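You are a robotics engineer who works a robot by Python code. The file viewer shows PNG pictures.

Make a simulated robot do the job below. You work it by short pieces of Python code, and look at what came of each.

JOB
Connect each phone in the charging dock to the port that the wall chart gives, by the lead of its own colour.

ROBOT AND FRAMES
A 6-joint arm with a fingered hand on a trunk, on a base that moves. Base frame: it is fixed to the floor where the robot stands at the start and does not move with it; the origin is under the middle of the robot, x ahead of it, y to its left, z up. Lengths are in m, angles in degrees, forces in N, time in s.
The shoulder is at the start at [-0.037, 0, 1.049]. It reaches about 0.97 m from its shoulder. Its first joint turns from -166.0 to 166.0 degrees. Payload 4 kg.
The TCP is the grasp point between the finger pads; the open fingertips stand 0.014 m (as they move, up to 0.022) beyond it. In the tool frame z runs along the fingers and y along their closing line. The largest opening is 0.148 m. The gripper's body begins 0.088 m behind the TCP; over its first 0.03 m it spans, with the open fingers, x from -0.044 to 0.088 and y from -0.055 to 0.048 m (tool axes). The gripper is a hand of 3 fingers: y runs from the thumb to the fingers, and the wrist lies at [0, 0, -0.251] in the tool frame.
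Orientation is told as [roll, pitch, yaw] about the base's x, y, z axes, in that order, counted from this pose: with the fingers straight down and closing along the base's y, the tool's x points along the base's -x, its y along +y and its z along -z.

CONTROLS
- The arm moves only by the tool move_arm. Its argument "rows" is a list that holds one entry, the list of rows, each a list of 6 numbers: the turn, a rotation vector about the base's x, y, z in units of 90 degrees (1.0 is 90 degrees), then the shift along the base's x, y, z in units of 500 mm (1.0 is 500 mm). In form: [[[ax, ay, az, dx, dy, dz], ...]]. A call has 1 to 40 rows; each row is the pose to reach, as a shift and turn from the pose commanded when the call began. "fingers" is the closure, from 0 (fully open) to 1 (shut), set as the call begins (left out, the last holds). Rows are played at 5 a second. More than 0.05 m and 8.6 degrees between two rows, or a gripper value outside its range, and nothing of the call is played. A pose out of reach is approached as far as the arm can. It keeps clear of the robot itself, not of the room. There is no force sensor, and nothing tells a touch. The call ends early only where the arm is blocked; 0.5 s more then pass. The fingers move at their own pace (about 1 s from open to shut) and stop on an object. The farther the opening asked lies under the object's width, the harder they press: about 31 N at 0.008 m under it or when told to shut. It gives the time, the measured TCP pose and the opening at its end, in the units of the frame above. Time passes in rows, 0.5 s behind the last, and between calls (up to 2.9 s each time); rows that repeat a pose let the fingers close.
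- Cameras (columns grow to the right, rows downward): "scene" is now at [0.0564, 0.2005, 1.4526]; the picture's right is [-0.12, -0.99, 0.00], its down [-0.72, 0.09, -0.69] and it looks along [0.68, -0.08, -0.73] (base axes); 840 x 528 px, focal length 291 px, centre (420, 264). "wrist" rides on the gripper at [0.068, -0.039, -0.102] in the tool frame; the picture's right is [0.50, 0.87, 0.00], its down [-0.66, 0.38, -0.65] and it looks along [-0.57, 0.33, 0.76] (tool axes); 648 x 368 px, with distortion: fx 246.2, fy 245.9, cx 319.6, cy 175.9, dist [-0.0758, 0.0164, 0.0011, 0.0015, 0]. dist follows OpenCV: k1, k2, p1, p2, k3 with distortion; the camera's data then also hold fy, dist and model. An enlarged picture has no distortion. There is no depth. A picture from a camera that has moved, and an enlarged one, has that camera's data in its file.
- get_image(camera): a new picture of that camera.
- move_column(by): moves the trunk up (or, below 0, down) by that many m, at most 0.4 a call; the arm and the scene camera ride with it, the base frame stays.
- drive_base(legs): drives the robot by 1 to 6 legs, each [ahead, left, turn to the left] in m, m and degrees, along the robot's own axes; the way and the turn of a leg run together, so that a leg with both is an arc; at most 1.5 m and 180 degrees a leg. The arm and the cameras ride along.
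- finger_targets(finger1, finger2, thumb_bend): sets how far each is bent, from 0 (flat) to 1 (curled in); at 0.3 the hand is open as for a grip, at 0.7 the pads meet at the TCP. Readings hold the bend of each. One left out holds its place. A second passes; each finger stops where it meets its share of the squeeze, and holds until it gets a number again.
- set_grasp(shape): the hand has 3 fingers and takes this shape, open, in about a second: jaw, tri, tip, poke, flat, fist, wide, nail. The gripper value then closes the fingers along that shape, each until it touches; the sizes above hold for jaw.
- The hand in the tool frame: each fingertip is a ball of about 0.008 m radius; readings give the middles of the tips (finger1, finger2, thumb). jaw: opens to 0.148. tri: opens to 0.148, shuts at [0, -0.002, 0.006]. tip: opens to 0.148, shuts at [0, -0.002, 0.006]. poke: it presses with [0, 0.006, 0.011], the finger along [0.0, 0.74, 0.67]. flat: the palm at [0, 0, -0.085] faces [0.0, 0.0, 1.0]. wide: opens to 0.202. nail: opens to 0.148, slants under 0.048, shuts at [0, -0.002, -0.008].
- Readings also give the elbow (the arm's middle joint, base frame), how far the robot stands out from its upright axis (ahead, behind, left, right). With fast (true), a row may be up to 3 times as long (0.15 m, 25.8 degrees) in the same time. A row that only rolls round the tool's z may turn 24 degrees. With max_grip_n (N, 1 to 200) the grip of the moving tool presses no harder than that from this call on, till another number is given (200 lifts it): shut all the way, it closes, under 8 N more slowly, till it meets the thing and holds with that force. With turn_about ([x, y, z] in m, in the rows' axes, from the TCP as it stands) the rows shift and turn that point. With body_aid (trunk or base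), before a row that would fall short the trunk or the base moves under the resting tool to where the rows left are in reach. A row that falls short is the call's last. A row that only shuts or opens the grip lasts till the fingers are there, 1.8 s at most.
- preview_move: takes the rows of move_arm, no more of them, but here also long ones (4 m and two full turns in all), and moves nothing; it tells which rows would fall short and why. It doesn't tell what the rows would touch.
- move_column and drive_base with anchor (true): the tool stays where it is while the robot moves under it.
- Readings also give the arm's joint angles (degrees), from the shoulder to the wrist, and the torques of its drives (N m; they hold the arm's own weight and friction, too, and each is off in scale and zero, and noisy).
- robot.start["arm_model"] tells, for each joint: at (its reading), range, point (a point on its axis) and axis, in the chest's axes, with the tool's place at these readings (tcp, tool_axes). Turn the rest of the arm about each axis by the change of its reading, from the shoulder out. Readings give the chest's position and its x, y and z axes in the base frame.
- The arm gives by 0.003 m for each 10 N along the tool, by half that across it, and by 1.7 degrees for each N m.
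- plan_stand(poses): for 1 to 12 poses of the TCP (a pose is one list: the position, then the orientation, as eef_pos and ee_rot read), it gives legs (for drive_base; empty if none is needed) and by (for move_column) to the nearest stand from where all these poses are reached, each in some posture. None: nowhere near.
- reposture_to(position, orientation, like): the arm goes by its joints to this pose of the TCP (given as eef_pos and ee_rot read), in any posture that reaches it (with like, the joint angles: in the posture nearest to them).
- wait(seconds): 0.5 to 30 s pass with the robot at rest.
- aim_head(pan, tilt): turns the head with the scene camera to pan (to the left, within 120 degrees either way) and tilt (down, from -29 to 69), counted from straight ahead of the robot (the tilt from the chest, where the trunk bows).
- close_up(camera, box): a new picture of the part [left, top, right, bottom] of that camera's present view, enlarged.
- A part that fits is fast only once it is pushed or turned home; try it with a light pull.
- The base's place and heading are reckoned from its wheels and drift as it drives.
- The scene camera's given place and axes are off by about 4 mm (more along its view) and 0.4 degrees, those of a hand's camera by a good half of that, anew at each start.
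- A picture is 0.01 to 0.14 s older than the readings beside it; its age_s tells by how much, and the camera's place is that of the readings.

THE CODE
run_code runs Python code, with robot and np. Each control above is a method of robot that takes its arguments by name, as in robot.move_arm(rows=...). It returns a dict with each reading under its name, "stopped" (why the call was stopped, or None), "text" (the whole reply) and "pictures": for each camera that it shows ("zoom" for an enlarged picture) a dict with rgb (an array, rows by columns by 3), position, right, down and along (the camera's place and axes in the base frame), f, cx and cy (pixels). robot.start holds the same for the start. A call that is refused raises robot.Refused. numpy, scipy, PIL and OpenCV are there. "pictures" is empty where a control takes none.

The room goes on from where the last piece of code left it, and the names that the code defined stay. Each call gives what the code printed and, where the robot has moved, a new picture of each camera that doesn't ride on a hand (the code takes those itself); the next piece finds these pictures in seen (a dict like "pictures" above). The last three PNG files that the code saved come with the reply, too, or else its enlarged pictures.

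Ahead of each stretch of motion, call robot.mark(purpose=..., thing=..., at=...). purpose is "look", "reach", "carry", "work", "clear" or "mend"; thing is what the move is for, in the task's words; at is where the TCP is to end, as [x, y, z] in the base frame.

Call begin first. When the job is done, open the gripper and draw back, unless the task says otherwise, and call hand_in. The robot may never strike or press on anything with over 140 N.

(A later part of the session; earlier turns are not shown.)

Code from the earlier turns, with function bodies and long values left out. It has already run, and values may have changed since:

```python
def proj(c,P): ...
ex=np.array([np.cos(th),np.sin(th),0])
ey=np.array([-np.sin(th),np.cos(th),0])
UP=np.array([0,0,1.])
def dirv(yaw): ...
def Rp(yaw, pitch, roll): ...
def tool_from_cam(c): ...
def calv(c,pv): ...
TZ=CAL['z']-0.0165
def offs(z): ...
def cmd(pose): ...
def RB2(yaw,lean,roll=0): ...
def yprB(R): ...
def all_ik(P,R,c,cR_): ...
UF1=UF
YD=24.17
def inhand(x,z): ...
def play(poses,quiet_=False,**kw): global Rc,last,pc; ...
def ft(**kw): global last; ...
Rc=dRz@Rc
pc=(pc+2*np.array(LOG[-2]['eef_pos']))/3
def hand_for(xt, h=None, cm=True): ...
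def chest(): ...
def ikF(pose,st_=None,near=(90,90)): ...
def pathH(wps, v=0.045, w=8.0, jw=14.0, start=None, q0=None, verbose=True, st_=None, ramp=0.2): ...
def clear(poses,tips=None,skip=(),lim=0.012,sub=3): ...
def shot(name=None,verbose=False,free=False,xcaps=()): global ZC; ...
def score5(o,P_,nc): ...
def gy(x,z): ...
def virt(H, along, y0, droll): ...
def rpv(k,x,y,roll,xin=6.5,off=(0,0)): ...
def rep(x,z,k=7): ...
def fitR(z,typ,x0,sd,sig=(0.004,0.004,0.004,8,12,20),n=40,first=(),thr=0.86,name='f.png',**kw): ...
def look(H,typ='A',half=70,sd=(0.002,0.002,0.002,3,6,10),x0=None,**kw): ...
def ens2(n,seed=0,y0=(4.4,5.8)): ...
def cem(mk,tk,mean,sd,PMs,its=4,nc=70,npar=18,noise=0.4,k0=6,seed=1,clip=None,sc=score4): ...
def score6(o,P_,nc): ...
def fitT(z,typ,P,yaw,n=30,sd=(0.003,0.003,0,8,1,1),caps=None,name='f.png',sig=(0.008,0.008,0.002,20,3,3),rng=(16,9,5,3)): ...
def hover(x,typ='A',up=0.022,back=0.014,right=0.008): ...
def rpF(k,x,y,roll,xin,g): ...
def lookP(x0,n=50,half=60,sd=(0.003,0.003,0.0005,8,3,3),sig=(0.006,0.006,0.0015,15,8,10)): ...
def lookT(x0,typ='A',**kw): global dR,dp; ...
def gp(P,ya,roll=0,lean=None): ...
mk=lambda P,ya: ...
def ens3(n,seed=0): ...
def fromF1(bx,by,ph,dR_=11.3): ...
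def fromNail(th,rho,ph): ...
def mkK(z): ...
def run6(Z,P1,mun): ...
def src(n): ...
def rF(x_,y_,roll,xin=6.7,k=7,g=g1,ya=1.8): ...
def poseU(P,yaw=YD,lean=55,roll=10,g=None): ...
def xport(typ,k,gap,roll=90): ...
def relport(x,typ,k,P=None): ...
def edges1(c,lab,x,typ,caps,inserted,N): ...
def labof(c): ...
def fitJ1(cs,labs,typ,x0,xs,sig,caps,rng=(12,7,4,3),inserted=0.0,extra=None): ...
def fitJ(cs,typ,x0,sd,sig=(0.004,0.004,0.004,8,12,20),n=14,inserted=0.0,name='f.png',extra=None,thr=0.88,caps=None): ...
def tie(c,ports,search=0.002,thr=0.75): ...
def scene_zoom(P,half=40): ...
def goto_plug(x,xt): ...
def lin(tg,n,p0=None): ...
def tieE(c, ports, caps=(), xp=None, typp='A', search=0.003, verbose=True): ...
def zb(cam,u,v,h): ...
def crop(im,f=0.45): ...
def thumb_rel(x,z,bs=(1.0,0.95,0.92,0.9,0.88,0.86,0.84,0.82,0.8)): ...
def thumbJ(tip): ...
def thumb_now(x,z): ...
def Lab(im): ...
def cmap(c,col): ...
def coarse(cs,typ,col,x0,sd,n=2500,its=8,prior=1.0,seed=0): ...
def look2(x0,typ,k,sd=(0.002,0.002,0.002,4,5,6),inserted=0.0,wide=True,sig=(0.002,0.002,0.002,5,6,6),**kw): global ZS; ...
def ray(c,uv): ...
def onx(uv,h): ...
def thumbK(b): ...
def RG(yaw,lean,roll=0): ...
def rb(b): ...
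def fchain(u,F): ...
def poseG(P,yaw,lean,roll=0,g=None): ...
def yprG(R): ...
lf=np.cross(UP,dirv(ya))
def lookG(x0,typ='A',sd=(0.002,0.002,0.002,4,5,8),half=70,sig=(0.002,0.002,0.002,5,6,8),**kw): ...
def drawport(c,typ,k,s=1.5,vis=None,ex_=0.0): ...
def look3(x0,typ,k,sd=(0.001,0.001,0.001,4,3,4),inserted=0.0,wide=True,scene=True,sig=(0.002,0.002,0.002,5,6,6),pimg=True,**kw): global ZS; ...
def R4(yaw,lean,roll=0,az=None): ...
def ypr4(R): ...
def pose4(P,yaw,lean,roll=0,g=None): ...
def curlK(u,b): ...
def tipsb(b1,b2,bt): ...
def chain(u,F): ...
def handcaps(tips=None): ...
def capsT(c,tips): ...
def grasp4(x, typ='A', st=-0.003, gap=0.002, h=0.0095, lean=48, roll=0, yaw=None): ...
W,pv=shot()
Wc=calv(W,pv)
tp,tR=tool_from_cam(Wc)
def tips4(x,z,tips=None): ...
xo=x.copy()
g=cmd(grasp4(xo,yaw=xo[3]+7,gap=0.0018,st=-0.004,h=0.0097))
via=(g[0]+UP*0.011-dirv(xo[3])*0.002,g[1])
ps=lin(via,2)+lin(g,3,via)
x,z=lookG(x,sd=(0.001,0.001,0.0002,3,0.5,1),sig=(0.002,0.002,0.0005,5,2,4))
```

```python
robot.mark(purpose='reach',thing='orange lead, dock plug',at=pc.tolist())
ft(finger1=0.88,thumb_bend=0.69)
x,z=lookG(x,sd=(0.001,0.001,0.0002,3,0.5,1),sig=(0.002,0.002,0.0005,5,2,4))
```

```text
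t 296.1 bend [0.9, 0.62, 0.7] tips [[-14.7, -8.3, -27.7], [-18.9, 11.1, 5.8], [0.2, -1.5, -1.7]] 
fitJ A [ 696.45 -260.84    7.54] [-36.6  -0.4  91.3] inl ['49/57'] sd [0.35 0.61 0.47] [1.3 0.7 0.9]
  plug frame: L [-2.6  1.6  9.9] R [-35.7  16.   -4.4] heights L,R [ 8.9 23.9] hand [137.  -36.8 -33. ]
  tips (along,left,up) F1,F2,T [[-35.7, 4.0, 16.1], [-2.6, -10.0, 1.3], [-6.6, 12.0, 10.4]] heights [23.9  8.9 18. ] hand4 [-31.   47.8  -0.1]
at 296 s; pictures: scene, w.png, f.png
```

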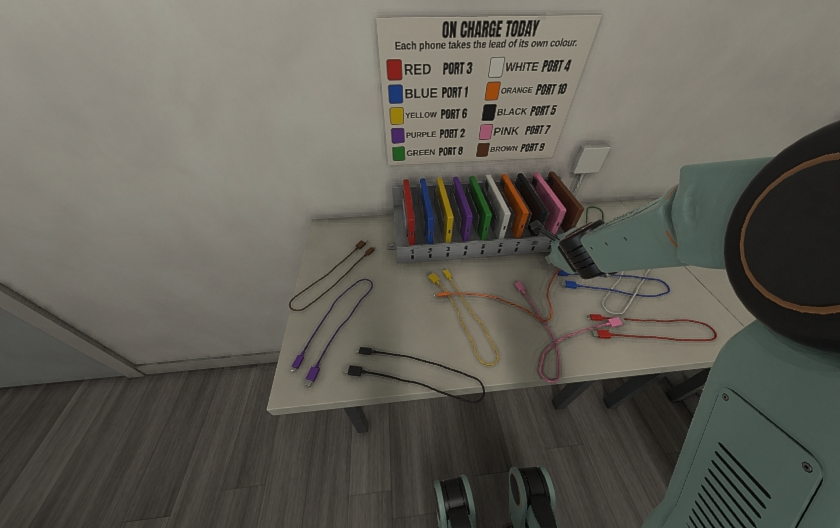

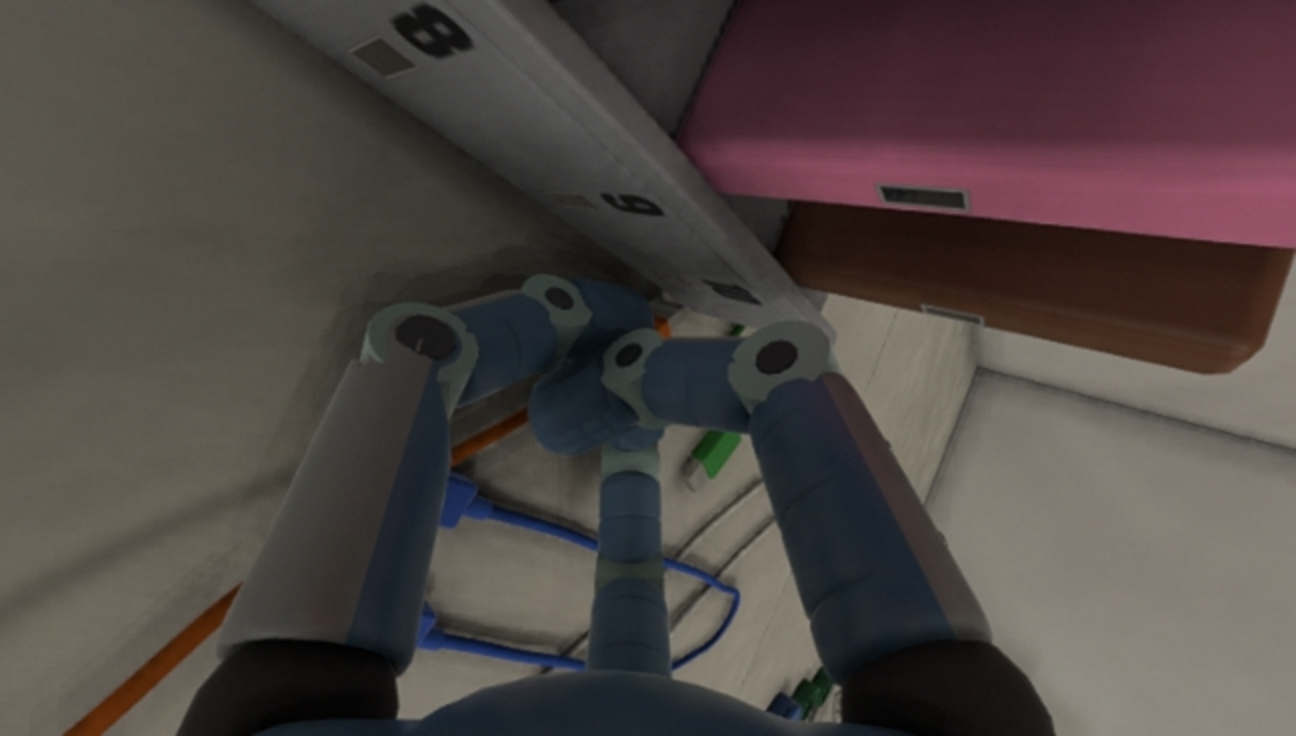

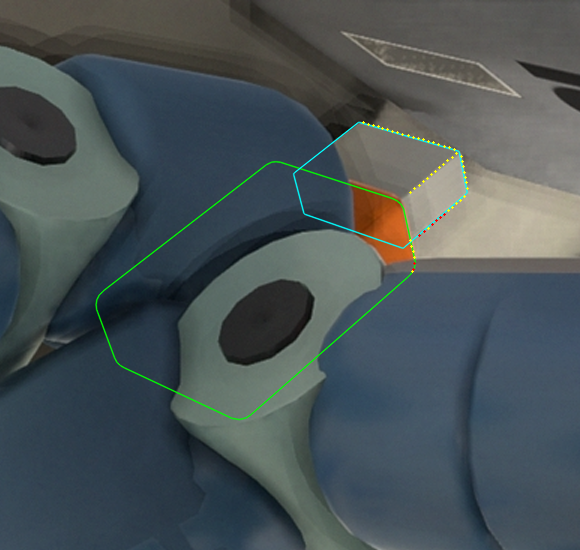

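```python
def tipsB(x,z,tips=None):
    tp,tR=tool_from_cam(z);Rl=Rp(x[3],x[4],0);tips=np.array(last['fingertips'] if tips is None else tips)
    T=[tp+tR@t for t in tips];print('  tips (along,left,up) F1,F2,T',[np.round(Rl.T@(t-x[:3])*1e3,1).tolist() for t in T],'heights',np.round([(t[2]-TZ)*1e3 for t in T],1),'handB',np.round(yprB(tR)-[YD,0,0],1))
tipsIn=tipsB
xo=x.copy();xo[5]=90;xo[3]=YD-38
def graspB(x,st=-0.003,h=0.009,lean=50,yaw=None,roll=0,g=None):
    P=x[:3]+dirv(x[3])*st;P[2]=TZ+h;R=RB2(x[3] if yaw is None else yaw,lean,roll);return P-R@(np.array([0,0.0069,0.0058]) if g is None else g),R
g=graspB(xo,yaw=YD-28);hv=cmd((g[0]+UP*0.026-dirv(xo[3])*0.012,g[1]));print([np.round(q) for q in all_ik(hv[0],hv[1],*chest())])
up1=(pc+UP*0.016+lf*0.001-dirv(xo[3])*0.004,Rc)
ps1=lin(up1,2)
ps=ps1+pathH([(hv[0],hv[1],ikF(hv,near=(60,130)))],start=up1,q0=ikF(up1,near=(55,6)));res=clear(ps[1:])
if min([v[0] for k,v in res.items() if k!='table']+[1])>0.004:
    robot.mark(purpose='mend',thing='orange lead, dock plug',at=hv[0].tolist())
    play(ps)
    ft(finger1=0.62,finger2=0.62,thumb_bend=0.61)
    ft(thumb_bend=1.0)
    x,z=lookG(xo,sd=(0.002,0.002,0.0002,4,0.5,1),sig=(0.002,0.002,0.0005,5,2,4))
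```

```text
[array([  19.,    4.,  122., -147.,   10.,  -23.]), array([ 19.,   4., 122.,  33., -10., 157.])]
rows 20 way [[16, 7, 118, 63, -10, -2], [19, 4, 122, 33, -10, 157]] J2min 4 J3max 122
clearance {'table': (np.float64(7.8), 'F2tip', 0), 'dock': (np.float64(8.6), 'Tm', 9)}
t 301.3 tips [[-14.1, -9.3, -23.4], [-21.4, 12.4, 4.6], [0.2, -1.5, -1.7]] q [19, 4, 122, 31, -10, 159] tq [1.8, -14.58, -6.9, 0.11, -0.54, 0.06] err [ 1.1  1.  -0.7]
t 302.6 bend [0.73, 0.62, 0.61] tips [[5.9, 3.1, -2.6], [-19.6, 10.7, 4.4], [-0.4, -17.1, -0.9]] 
t 303.9 bend [0.62, 0.62, 0.89] tips [[20.5, 11.1, 6.2], [-19.6, 10.7, 4.4], [-0.4, 17.8, -21.5]] 
fitJ A [ 697.02 -248.35    7.14] [-41.3  -0.3  89.8] inl ['125/153'] sd [0.17 0.15 0.27] [0.2 0.4 0.4]
  plug frame: L [-14.8  25.5  -6.2] R [-4.3 24.  32.5] heights L,R [32.7 31.3] hand [-3.5 50.1 -0.1]
  tips (along,left,up) F1,F2,T [[-4.3, -32.4, 24.1], [-14.8, 6.3, 25.5], [-34.1, -18.1, 36.6]] heights [31.3 32.7 43.9] handB [-27.7  50.1  -0.1]
at 304 s; pictures: scene, w.png, f.png
```

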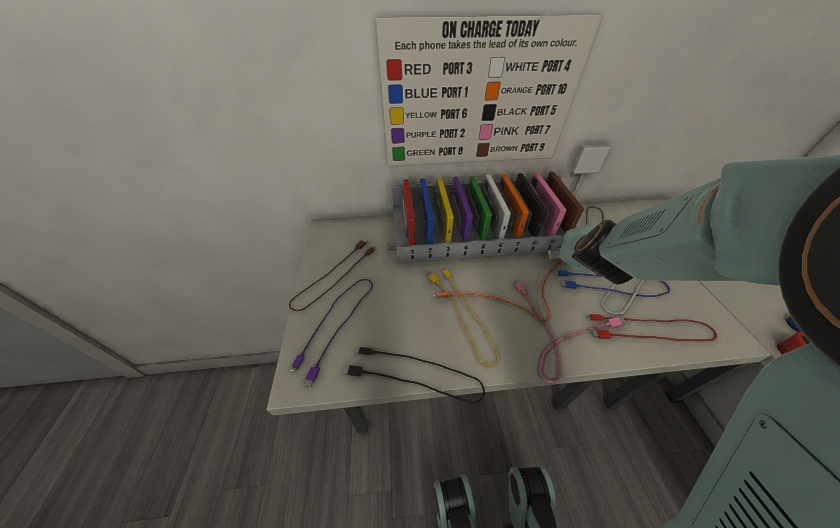

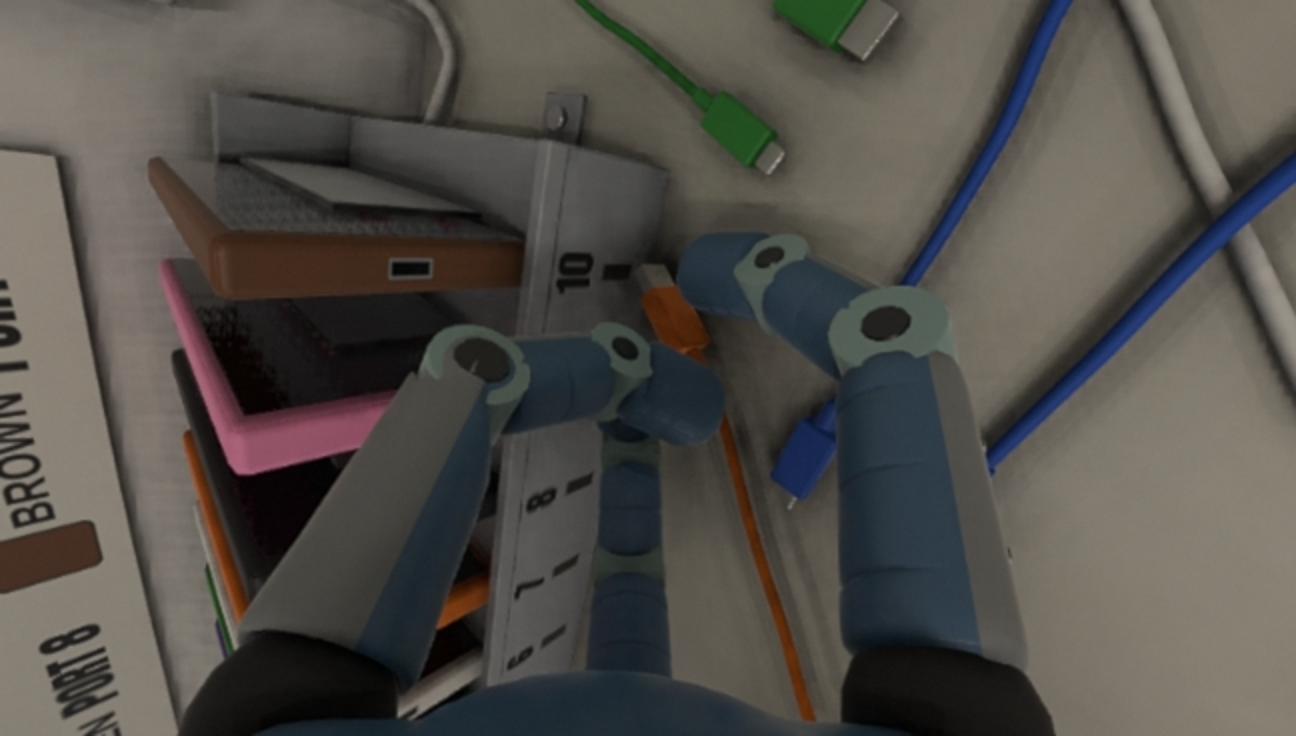

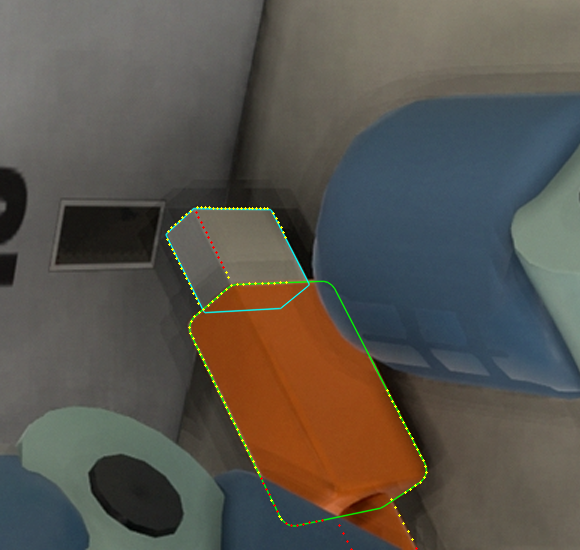

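```python
dp,dR=offs(z);xo=x.copy();xo[5]=90
g=cmd(graspB(xo,yaw=YD-34,h=0.0088,st=-0.0035));via=(g[0]+UP*0.013-dirv(xo[3])*0.003,g[1])
robot.mark(purpose='reach',thing='orange lead, dock plug',at=g[0].tolist())
ft(finger1=0.645,finger2=0.645,thumb_bend=1.0)
ps=lin(via,3)+lin(g,3,via);clear(ps)
play(ps,max_grip_n=14)
x,z=lookG(xo,sd=(0.001,0.001,0.0002,3,0.5,1),sig=(0.002,0.002,0.0005,5,2,4))
```

```text
t 305.2 bend [0.64, 0.64, 1.0] tips [[17.4, 10.2, 6.2], [-17.2, 8.6, 5.8], [0.4, 28.0, -39.9]] 
clearance {'dock': (np.float64(7.3), 'F2tip', 5), 'table': (np.float64(-0.3), 'F1tip', 5)}
t 306.9 tips [[16.3, 9.9, 5.6], [-16.7, 8.7, 5.6], [-0.1, 28.2, -37.4]] q [14, 8, 120, 56, -16, 142] tq [1.23, -14.54, -5.18, -0.07, -0.3, 0.13] err [ 0.7 -0.1  0.8]
fitJ A [ 696.61 -248.39    7.35] [-41.5  -0.1  89.6] inl ['158/177'] sd [0.13 0.1  0.18] [0.2 0.3 0.3]
  plug frame: L [ -7.1   1.2 -16. ] R [-3.6 -0.1 16.8] heights L,R [8.5 7.4] hand [-10.1  49.9   0.4]
  tips (along,left,up) F1,F2,T [[-3.6, -16.8, -0.0], [-7.1, 16.0, 1.1], [-50.1, -6.3, 13.7]] heights [ 7.4  8.5 21.1] handB [-34.2  49.9   0.4]
at 307 s; pictures: scene, w.png, f.png
```

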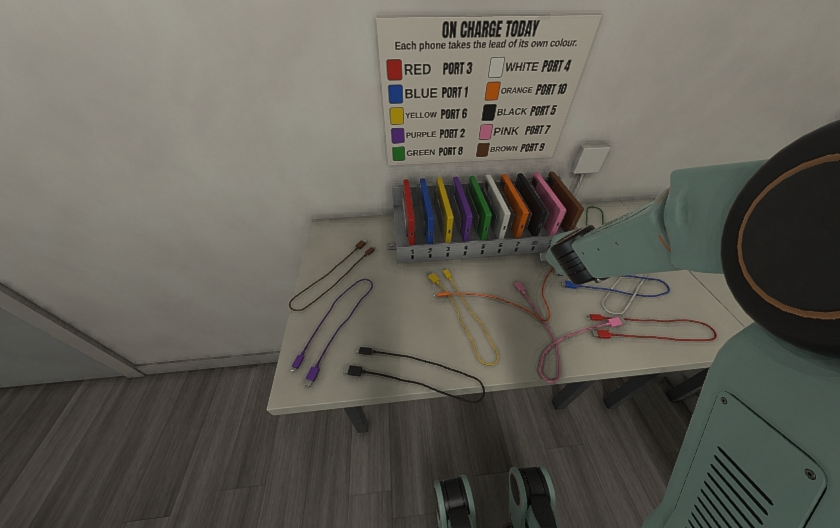

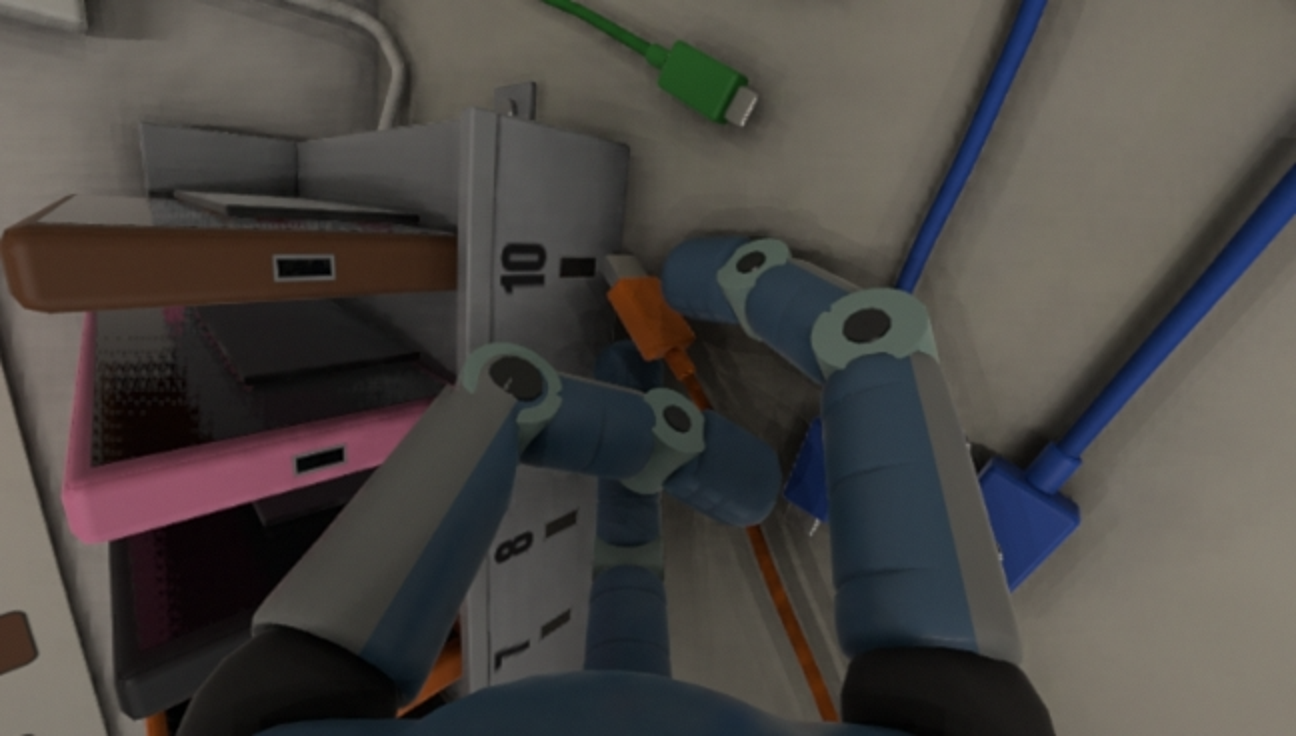

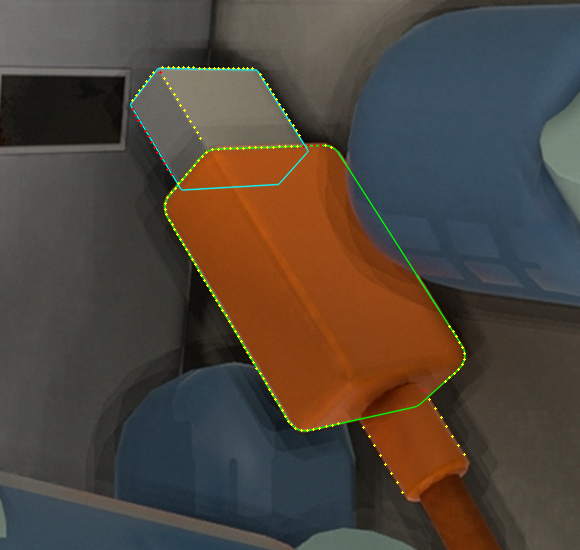

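```python
robot.mark(purpose='reach',thing='orange lead, dock plug',at=(pc-UP*0.0025).tolist())
ft(finger1=0.67,finger2=0.67)
play(lin((pc-UP*0.0027,Rc),1))
ft(finger1=0.695,finger2=0.695)
x0=x.copy();x0[3]=YD-35
x,z=lookG(x0,sd=(0.0015,0.0015,0.0007,4,2,4),sig=(0.002,0.002,0.001,5,4,6))
```

```text
t 308.2 bend [0.66, 0.67, 1.0] tips [[15.0, 6.4, 5.8], [-12.7, 7.7, 5.3], [0.1, 27.3, -40.0]] 
t 308.9 tips [[11.6, 5.2, 6.0], [-12.0, 6.0, 6.2], [0.0, 27.4, -38.5]] q [14, 9, 120, 55, -16, 143] tq [1.72, -14.37, -4.94, 0.09, -0.11, 0.05] err [0.1 1.2 0.9]
t 310.0 bend [0.68, 0.68, 1.0] tips [[10.3, 5.1, 7.7], [-9.8, 5.0, 7.3], [-0.1, 27.0, -41.7]] 
fitJ A [ 699.86 -250.1     6.89] [-37.   -0.3  89.4] inl ['114/126'] sd [0.42 0.26 0.47] [0.2 0.3 0.5]
  plug frame: L [-5.7  1.4 -9.2] R [-4.5  0.8 10.9] heights L,R [8.2 7.8] hand [-10.2  50.    0.3]
  tips (along,left,up) F1,F2,T [[-4.5, -10.9, 0.9], [-5.7, 9.2, 1.3], [-57.0, -3.0, 15.7]] heights [ 7.8  8.2 22.8] handB [-34.4  50.    0.3]
at 310 s; pictures: scene, w.png, f.png
```

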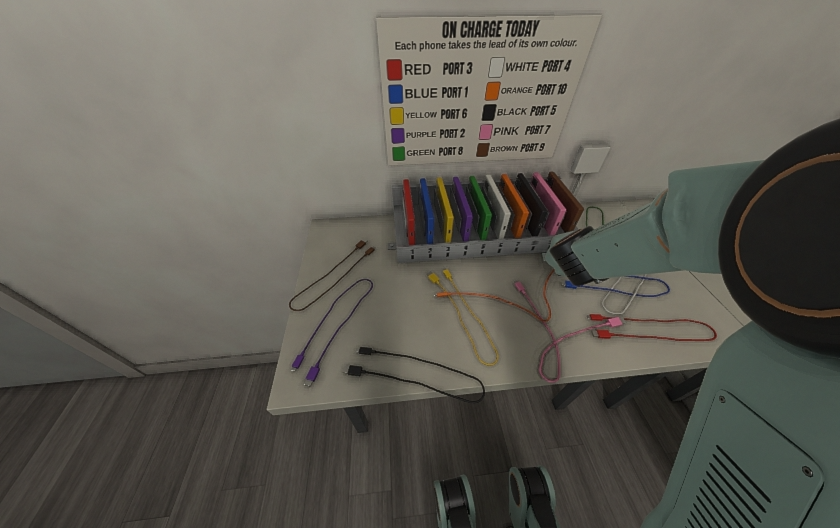

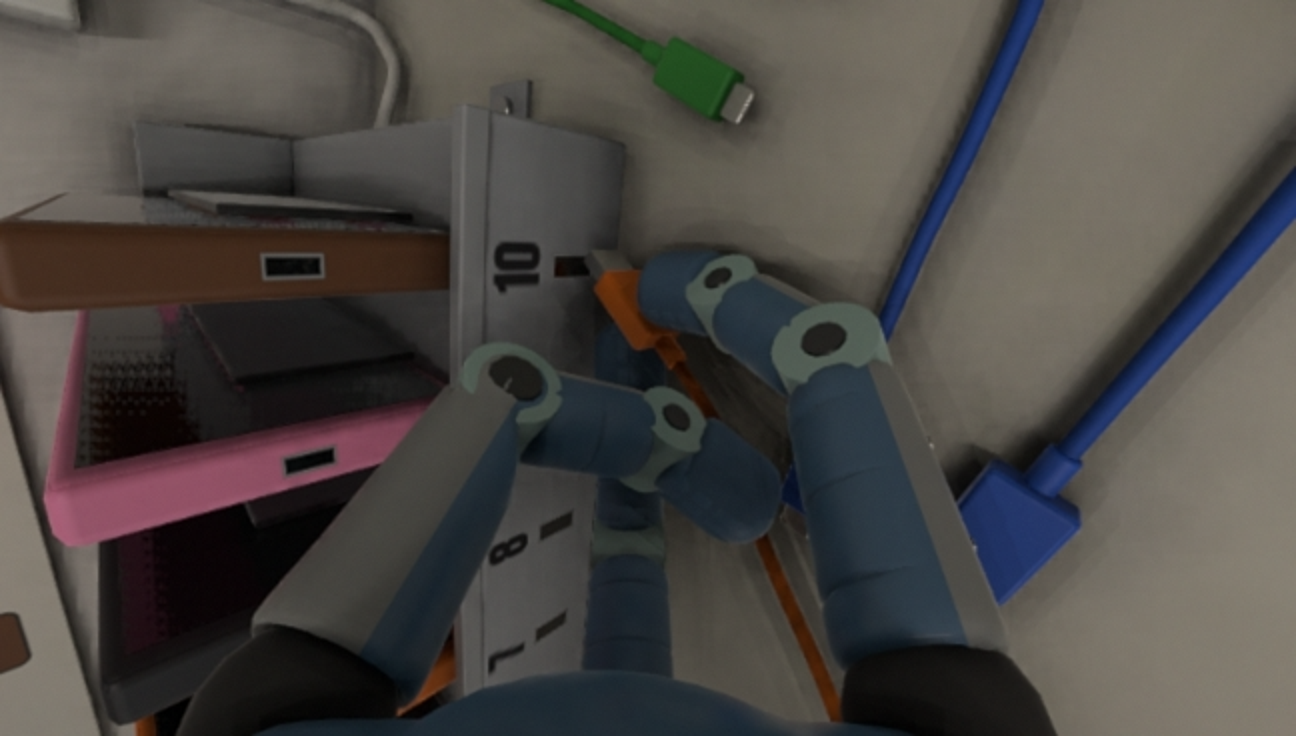

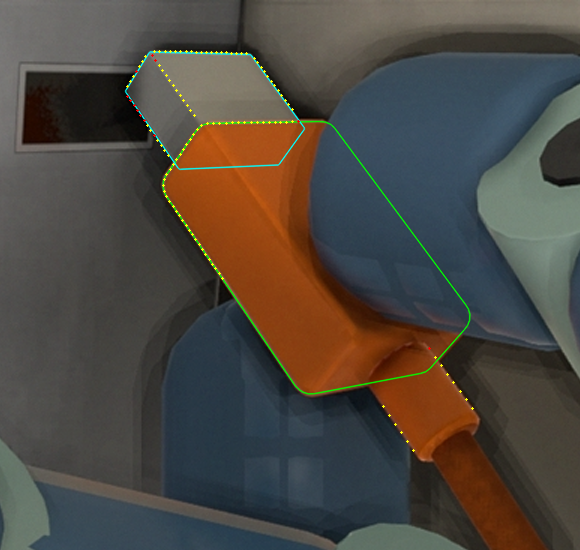

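```python
HI=inhand(x,z);xt=xport('A',10,0.003);tg=hand_for(xt)
xm=x.copy();xm[:3]+=UP*0.006-ex*0.006;xm[3]+=5;m=hand_for(xm)
ps=pathH([(m[0],m[1],ikF(m,near=(55,143))),(tg[0],tg[1],ikF(tg,near=(100,60)))],v=0.02,w=7);clear(ps)
robot.mark(purpose='carry',thing='orange lead, dock plug to port 10',at=tg[0].tolist())
play(ps)
x,z=look2(xt,'A',10,sd=(0.0015,0.0015,0.0015,4,5,5));tipsIn(x,z)
```

```text
rows 15 way [[14, 9, 120, 56, -17, 142], [17, 7, 122, 37, -13, 156], [34, 11, 118, 101, 33, 59]] J2min 6 J3max 122
clearance {'table': (np.float64(0.1), 'F1d', 0), 'dock': (np.float64(8.9), 'F2tip', 0)}
t 313.4 tips [[11.6, 8.9, 7.1], [-8.5, 8.1, 6.8], [0.7, 27.9, -41.3]] q [34, 11, 118, 101, 34, 60] tq [2.43, -16.78, -6.43, 0.47, 0.41, 0.17] err [ 0.6  0.3 -0.4]
   tieE n 55 (19 horiz) score 0.35 shift [-0.06  0.05]
fitJ A [ 692.47 -261.69   13.56] [ 2.  -0.7 98.1] inl ['115/125', '87/94'] sd [0.03 0.04 0.04] [0.1 0.2 0.3]
  plug frame: L [-6.3  1.3 -9.8] R [-6.4  2.8 10.2] heights L,R [16.3 15. ] hand [26.6 50.5  1.4]
  tip rel port: ahead -4.73 left -1.86 up -3.21 | yaw 2.0 pitch -0.7 roll 98.1
  tips (along,left,up) F1,F2,T [[-6.4, -10.5, 1.4], [-6.3, 9.6, 2.6], [-56.1, -0.3, 17.1]] heights [15.  16.3 31.4] handB [ 2.4 50.5  1.4]
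at 313 s; pictures: scene, w.png, f.png
```

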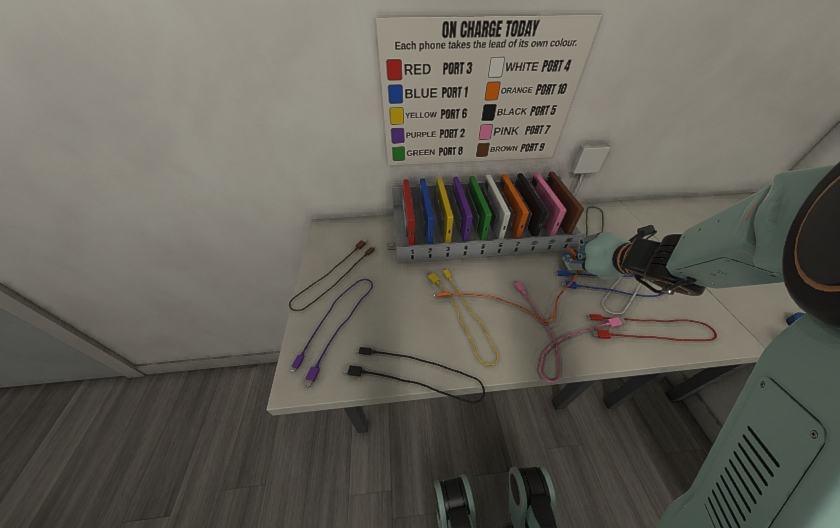

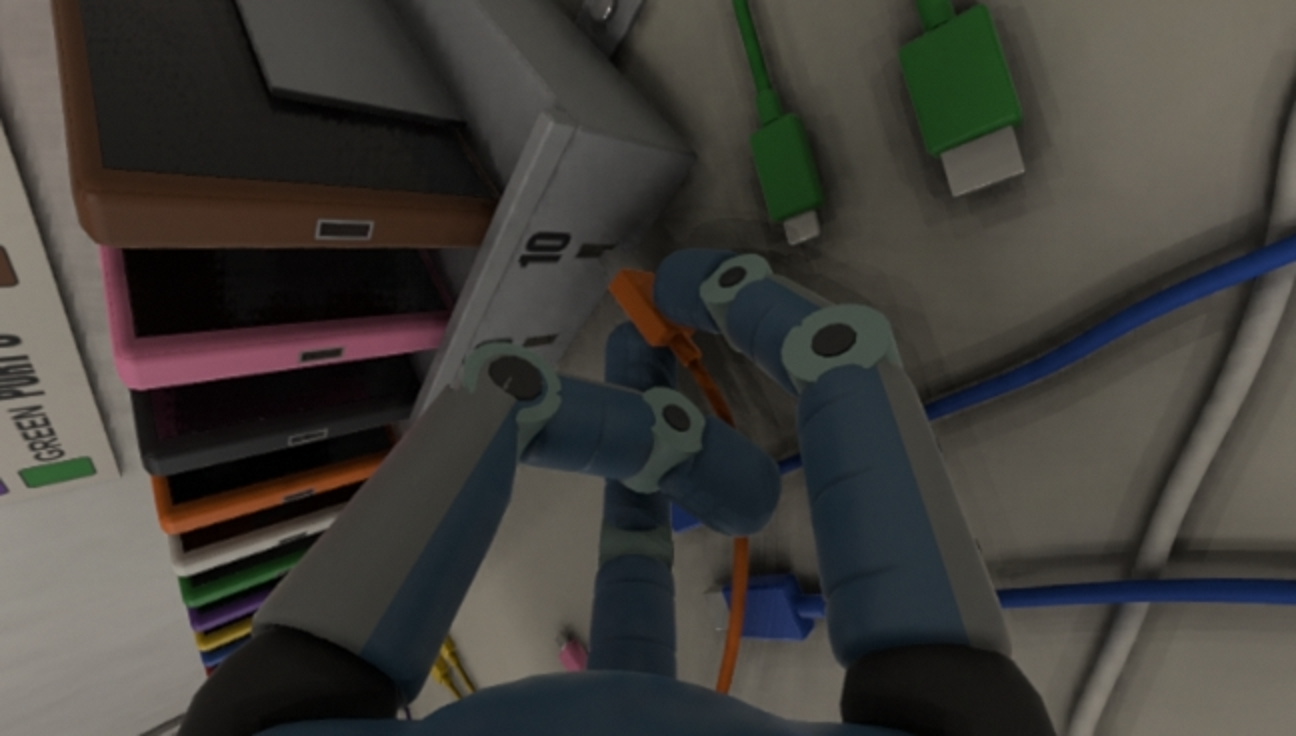

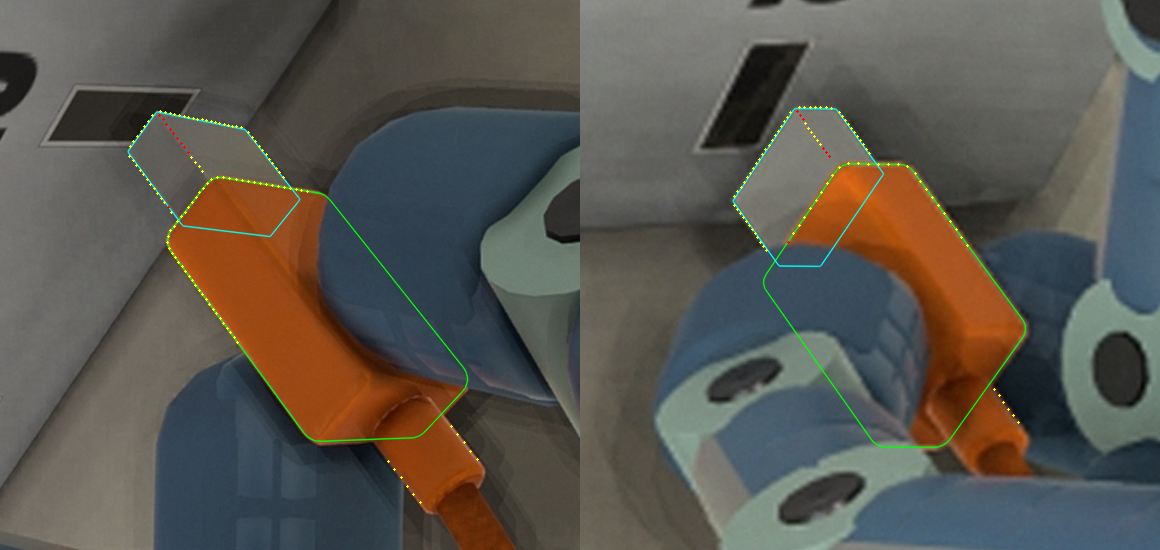

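```python
xt=xport('A',10,0.0012);tg=goto_plug(x,xt);ps=lin(tg,3);clear(ps)
robot.mark(purpose='carry',thing='orange lead, dock plug to port 10',at=tg[0].tolist())
play(ps)
x,z=look2(xt,'A',10,sd=(0.001,0.001,0.001,3,3,3));tipsIn(x,z)
```

```text
clearance {'table': (np.float64(8.9), 'F1tip', 0)}
t 314.4 tips [[11.6, 8.9, 7.1], [-8.5, 8.1, 6.8], [0.7, 27.9, -41.3]] q [30, 8, 121, 116, 25, 43] tq [2.46, -15.95, -6.03, 0.51, 0.42, 0.1] err [ 0.6 -0.6  0.3]
   tieE n 42 (13 horiz) score 0.40 shift [0.05 0.18]
fitJ A [ 695.88 -259.13   16.75] [-0.2 -0.5 90.3] inl ['111/125', '96/104'] sd [0.03 0.03 0.04] [0.1 0.2 0.3]
  plug frame: L [ -6.1   1.  -10. ] R [-6.2  2.7 10.1] heights L,R [17.8 19.4] hand [24.5 50.9 -6.9]
  tip rel port: ahead -1.30 left -0.09 up 0.09 | yaw -0.2 pitch -0.5 roll 90.3
  tips (along,left,up) F1,F2,T [[-6.2, -10.1, 2.6], [-6.1, 10.0, 1.0], [-56.0, 2.2, 16.6]] heights [19.4 17.8 33.8] handB [ 0.3 50.9 -6.9]
at 314 s; pictures: scene, w.png, f.png
```

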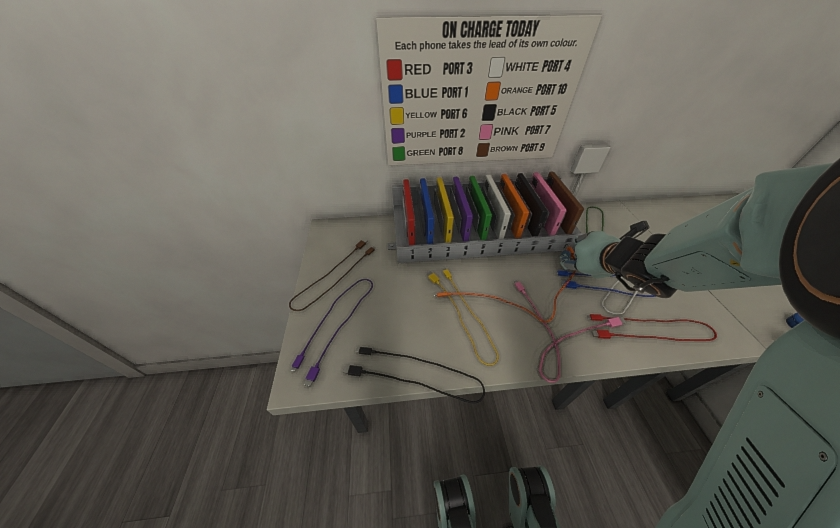

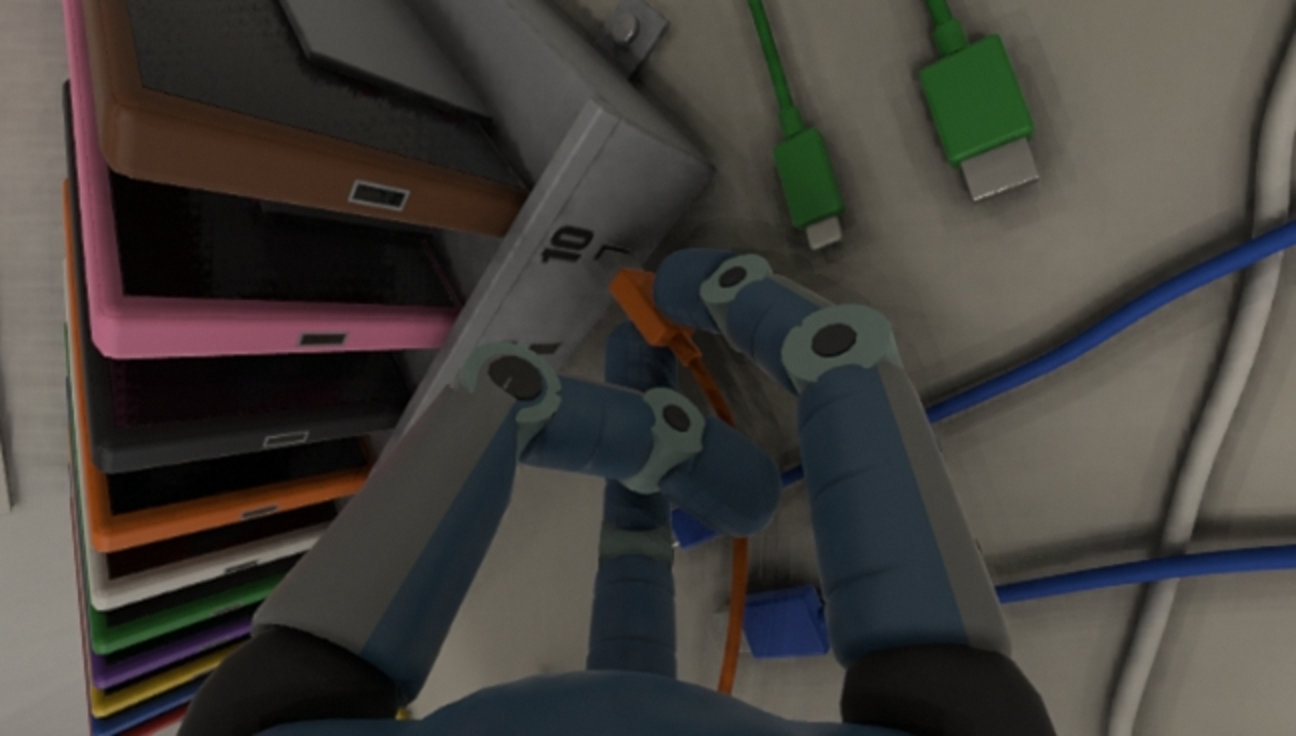

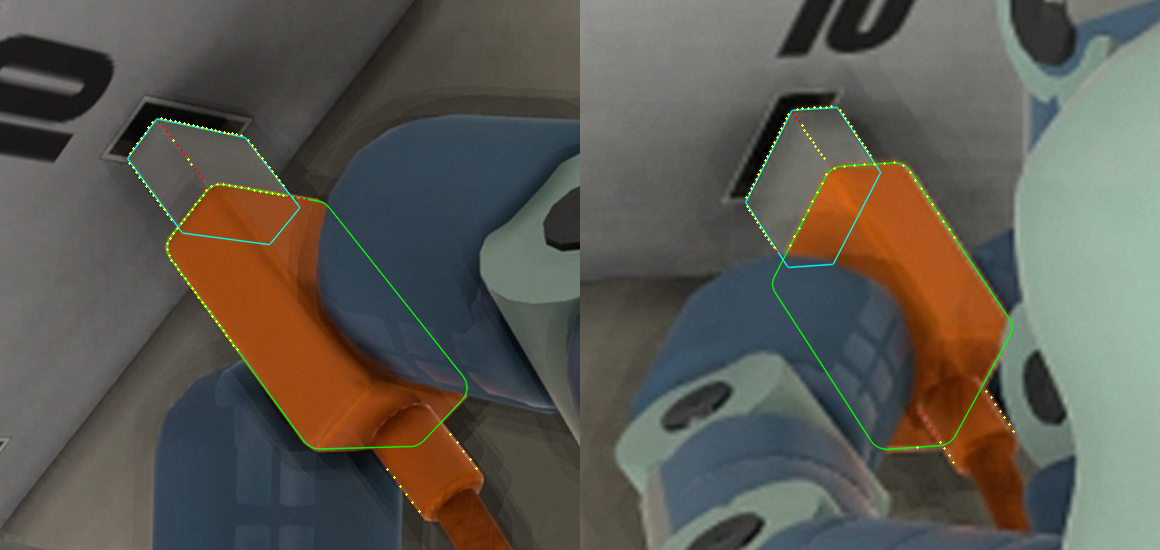

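```python
def lookI(k,typ,d,wide=True):
    x,z=look2(xport(typ,k,-d),typ,k,sd=(0.001,0.001,0.0006,2,2,2),inserted=d+0.0005,wide=wide);tipsIn(x,z);tp,tR=tool_from_cam(z)
    print('  hand lag (cmd-dp-actual) dock mm',np.round([(pc-dp-tp)@ex*1e3,(pc-dp-tp)@ey*1e3,(pc-dp-tp)[2]*1e3],2));return x,z
dp,dR=offs(z)
robot.mark(purpose='work',thing='orange lead, dock plug into port 10',at=(pc+ex*0.004).tolist())
play(lin((pc+ex*0.004+ey*0.0001,Rc),3))
x,z=lookI(10,'A',0.002)
```

```text
t 315.3 tips [[11.6, 8.9, 7.1], [-7.5, 8.5, 7.0], [0.7, 27.9, -41.3]] q [30, 9, 120, 116, 25, 43] tq [1.36, -16.06, -7.52, 0.44, 0.52, 0.13] err [-0.9 -0.4 -0.6]
   tieE n 39 (12 horiz) score 0.32 shift [-0.08  0.34]
fitJ A [ 698.07 -258.98   16.23] [-0.2  0.4 90.6] inl ['77/85', '53/62'] sd [0.04 0.04 0.05] [0.1 0.2 0.6]
  plug frame: L [-5.6  0.7 -9.2] R [-5.6  2.8  9.8] heights L,R [16.9 18.8] hand [24.4 50.9 -6.8]
  tip rel port: ahead 0.88 left 0.04 up -0.13 | yaw -0.2 pitch 0.4 roll 90.6
  tips (along,left,up) F1,F2,T [[-5.6, -9.8, 2.6], [-5.6, 9.2, 0.8], [-55.1, 2.4, 17.4]] heights [18.8 16.9 33.2] handB [ 0.3 50.9 -6.8]
  hand lag (cmd-dp-actual) dock mm [ 1.18 -0.29  0.58]
at 315 s; pictures: scene, w.png, f.png
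```

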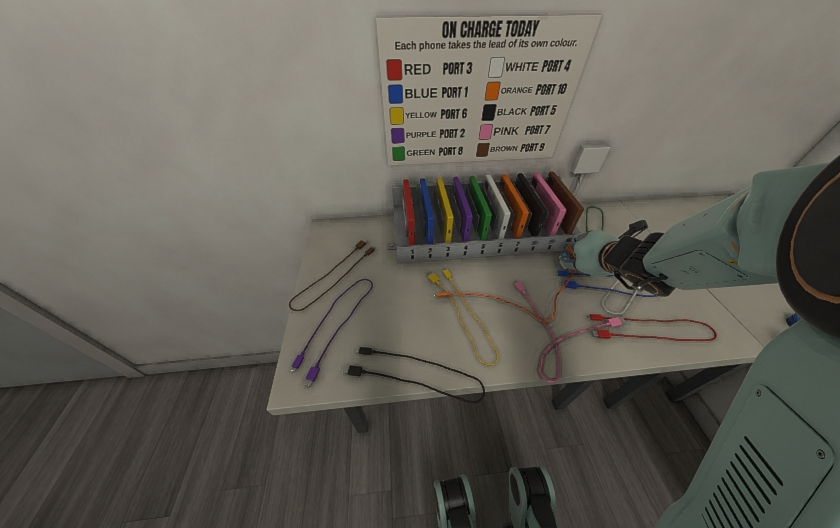

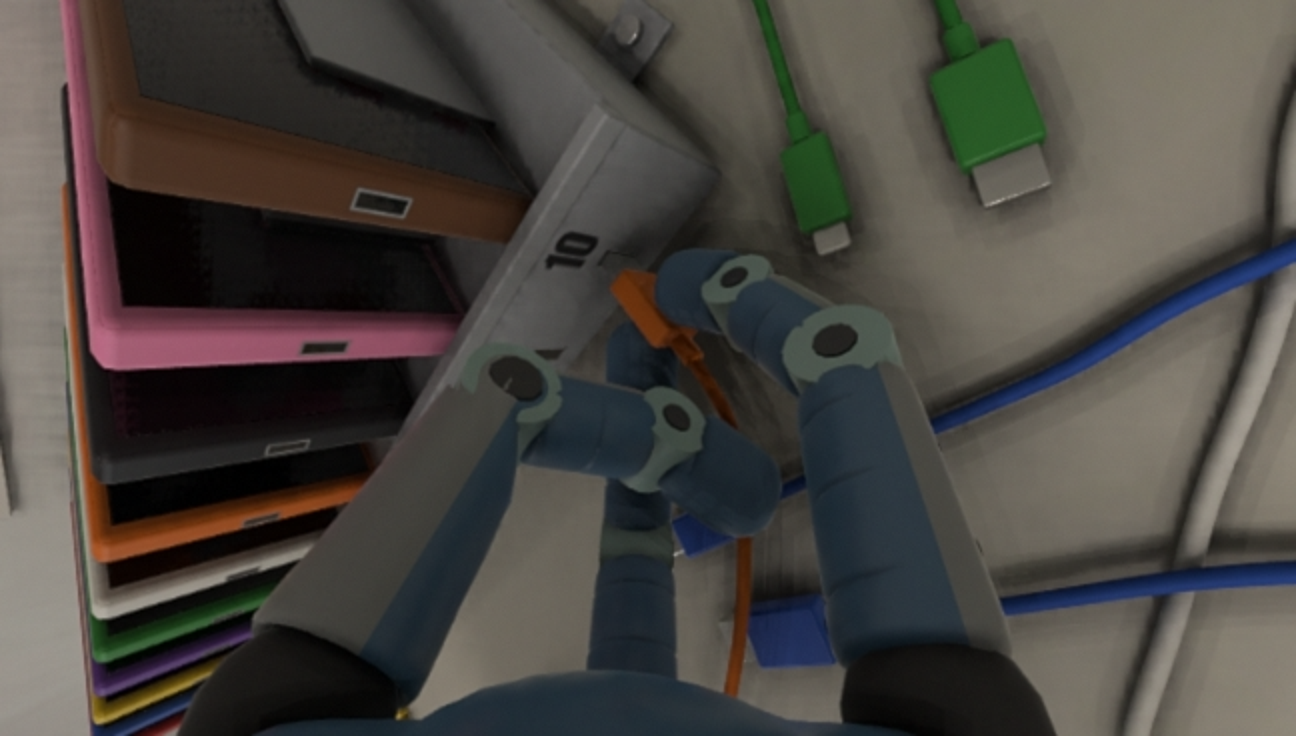

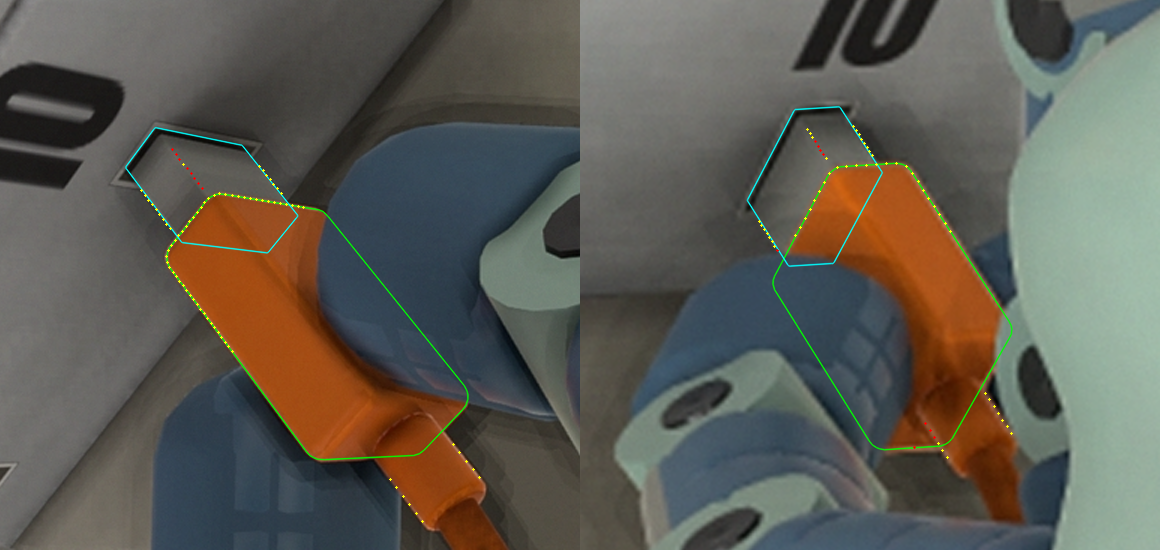

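```python
robot.mark(purpose='work',thing='orange lead, dock plug into port 10',at=(pc+ex*0.003).tolist())
play(lin((pc+ex*0.0012+UP*0.0003,Rc),1),max_grip_n=24)
ft(finger1=0.698,finger2=0.698)
x,z=lookI(10,'A',0.002)
```

```text
t 316.0 tips [[12.4, 11.5, 8.1], [-6.9, 8.7, 5.6], [-0.4, 27.9, -41.5]] q [30, 9, 120, 116, 25, 43] tq [1.78, -15.81, -7.35, 0.63, 0.59, 0.02] err [-0.6 -0.8 -0.6]
t 317.3 bend [0.69, 0.67, 1.0] tips [[11.4, 2.2, 5.1], [-10.4, 9.2, 8.0], [0.5, 28.3, -40.7]] 
   tieE n 36 (12 horiz) score 0.28 shift [-0.12  0.44]
fitJ A [ 699.43 -258.84   20.98] [ -0.3 -13.5  85.8] inl ['22/93', '38/55'] sd [0.11 0.07 0.11] [0.3 0.4 1.1]
  plug frame: L [ -3.3  -5.4 -12.8] R [-3.3  3.1  8.7] heights L,R [15.6 25.3] hand [24.4 51.  -6.7]
  tip rel port: ahead 1.68 left 0.16 up -0.27 | yaw -0.3 pitch -13.5 roll 85.8
  tips (along,left,up) F1,F2,T [[-3.3, -8.4, 3.7], [-3.3, 12.3, -6.4], [-55.6, 2.9, -1.5]] heights [25.3 15.6 32.5] handB [ 0.2 51.  -6.7]
  hand lag (cmd-dp-actual) dock mm [ 0.45 -0.85  0.77]
at 318 s; pictures: scene, w.png, f.png
```

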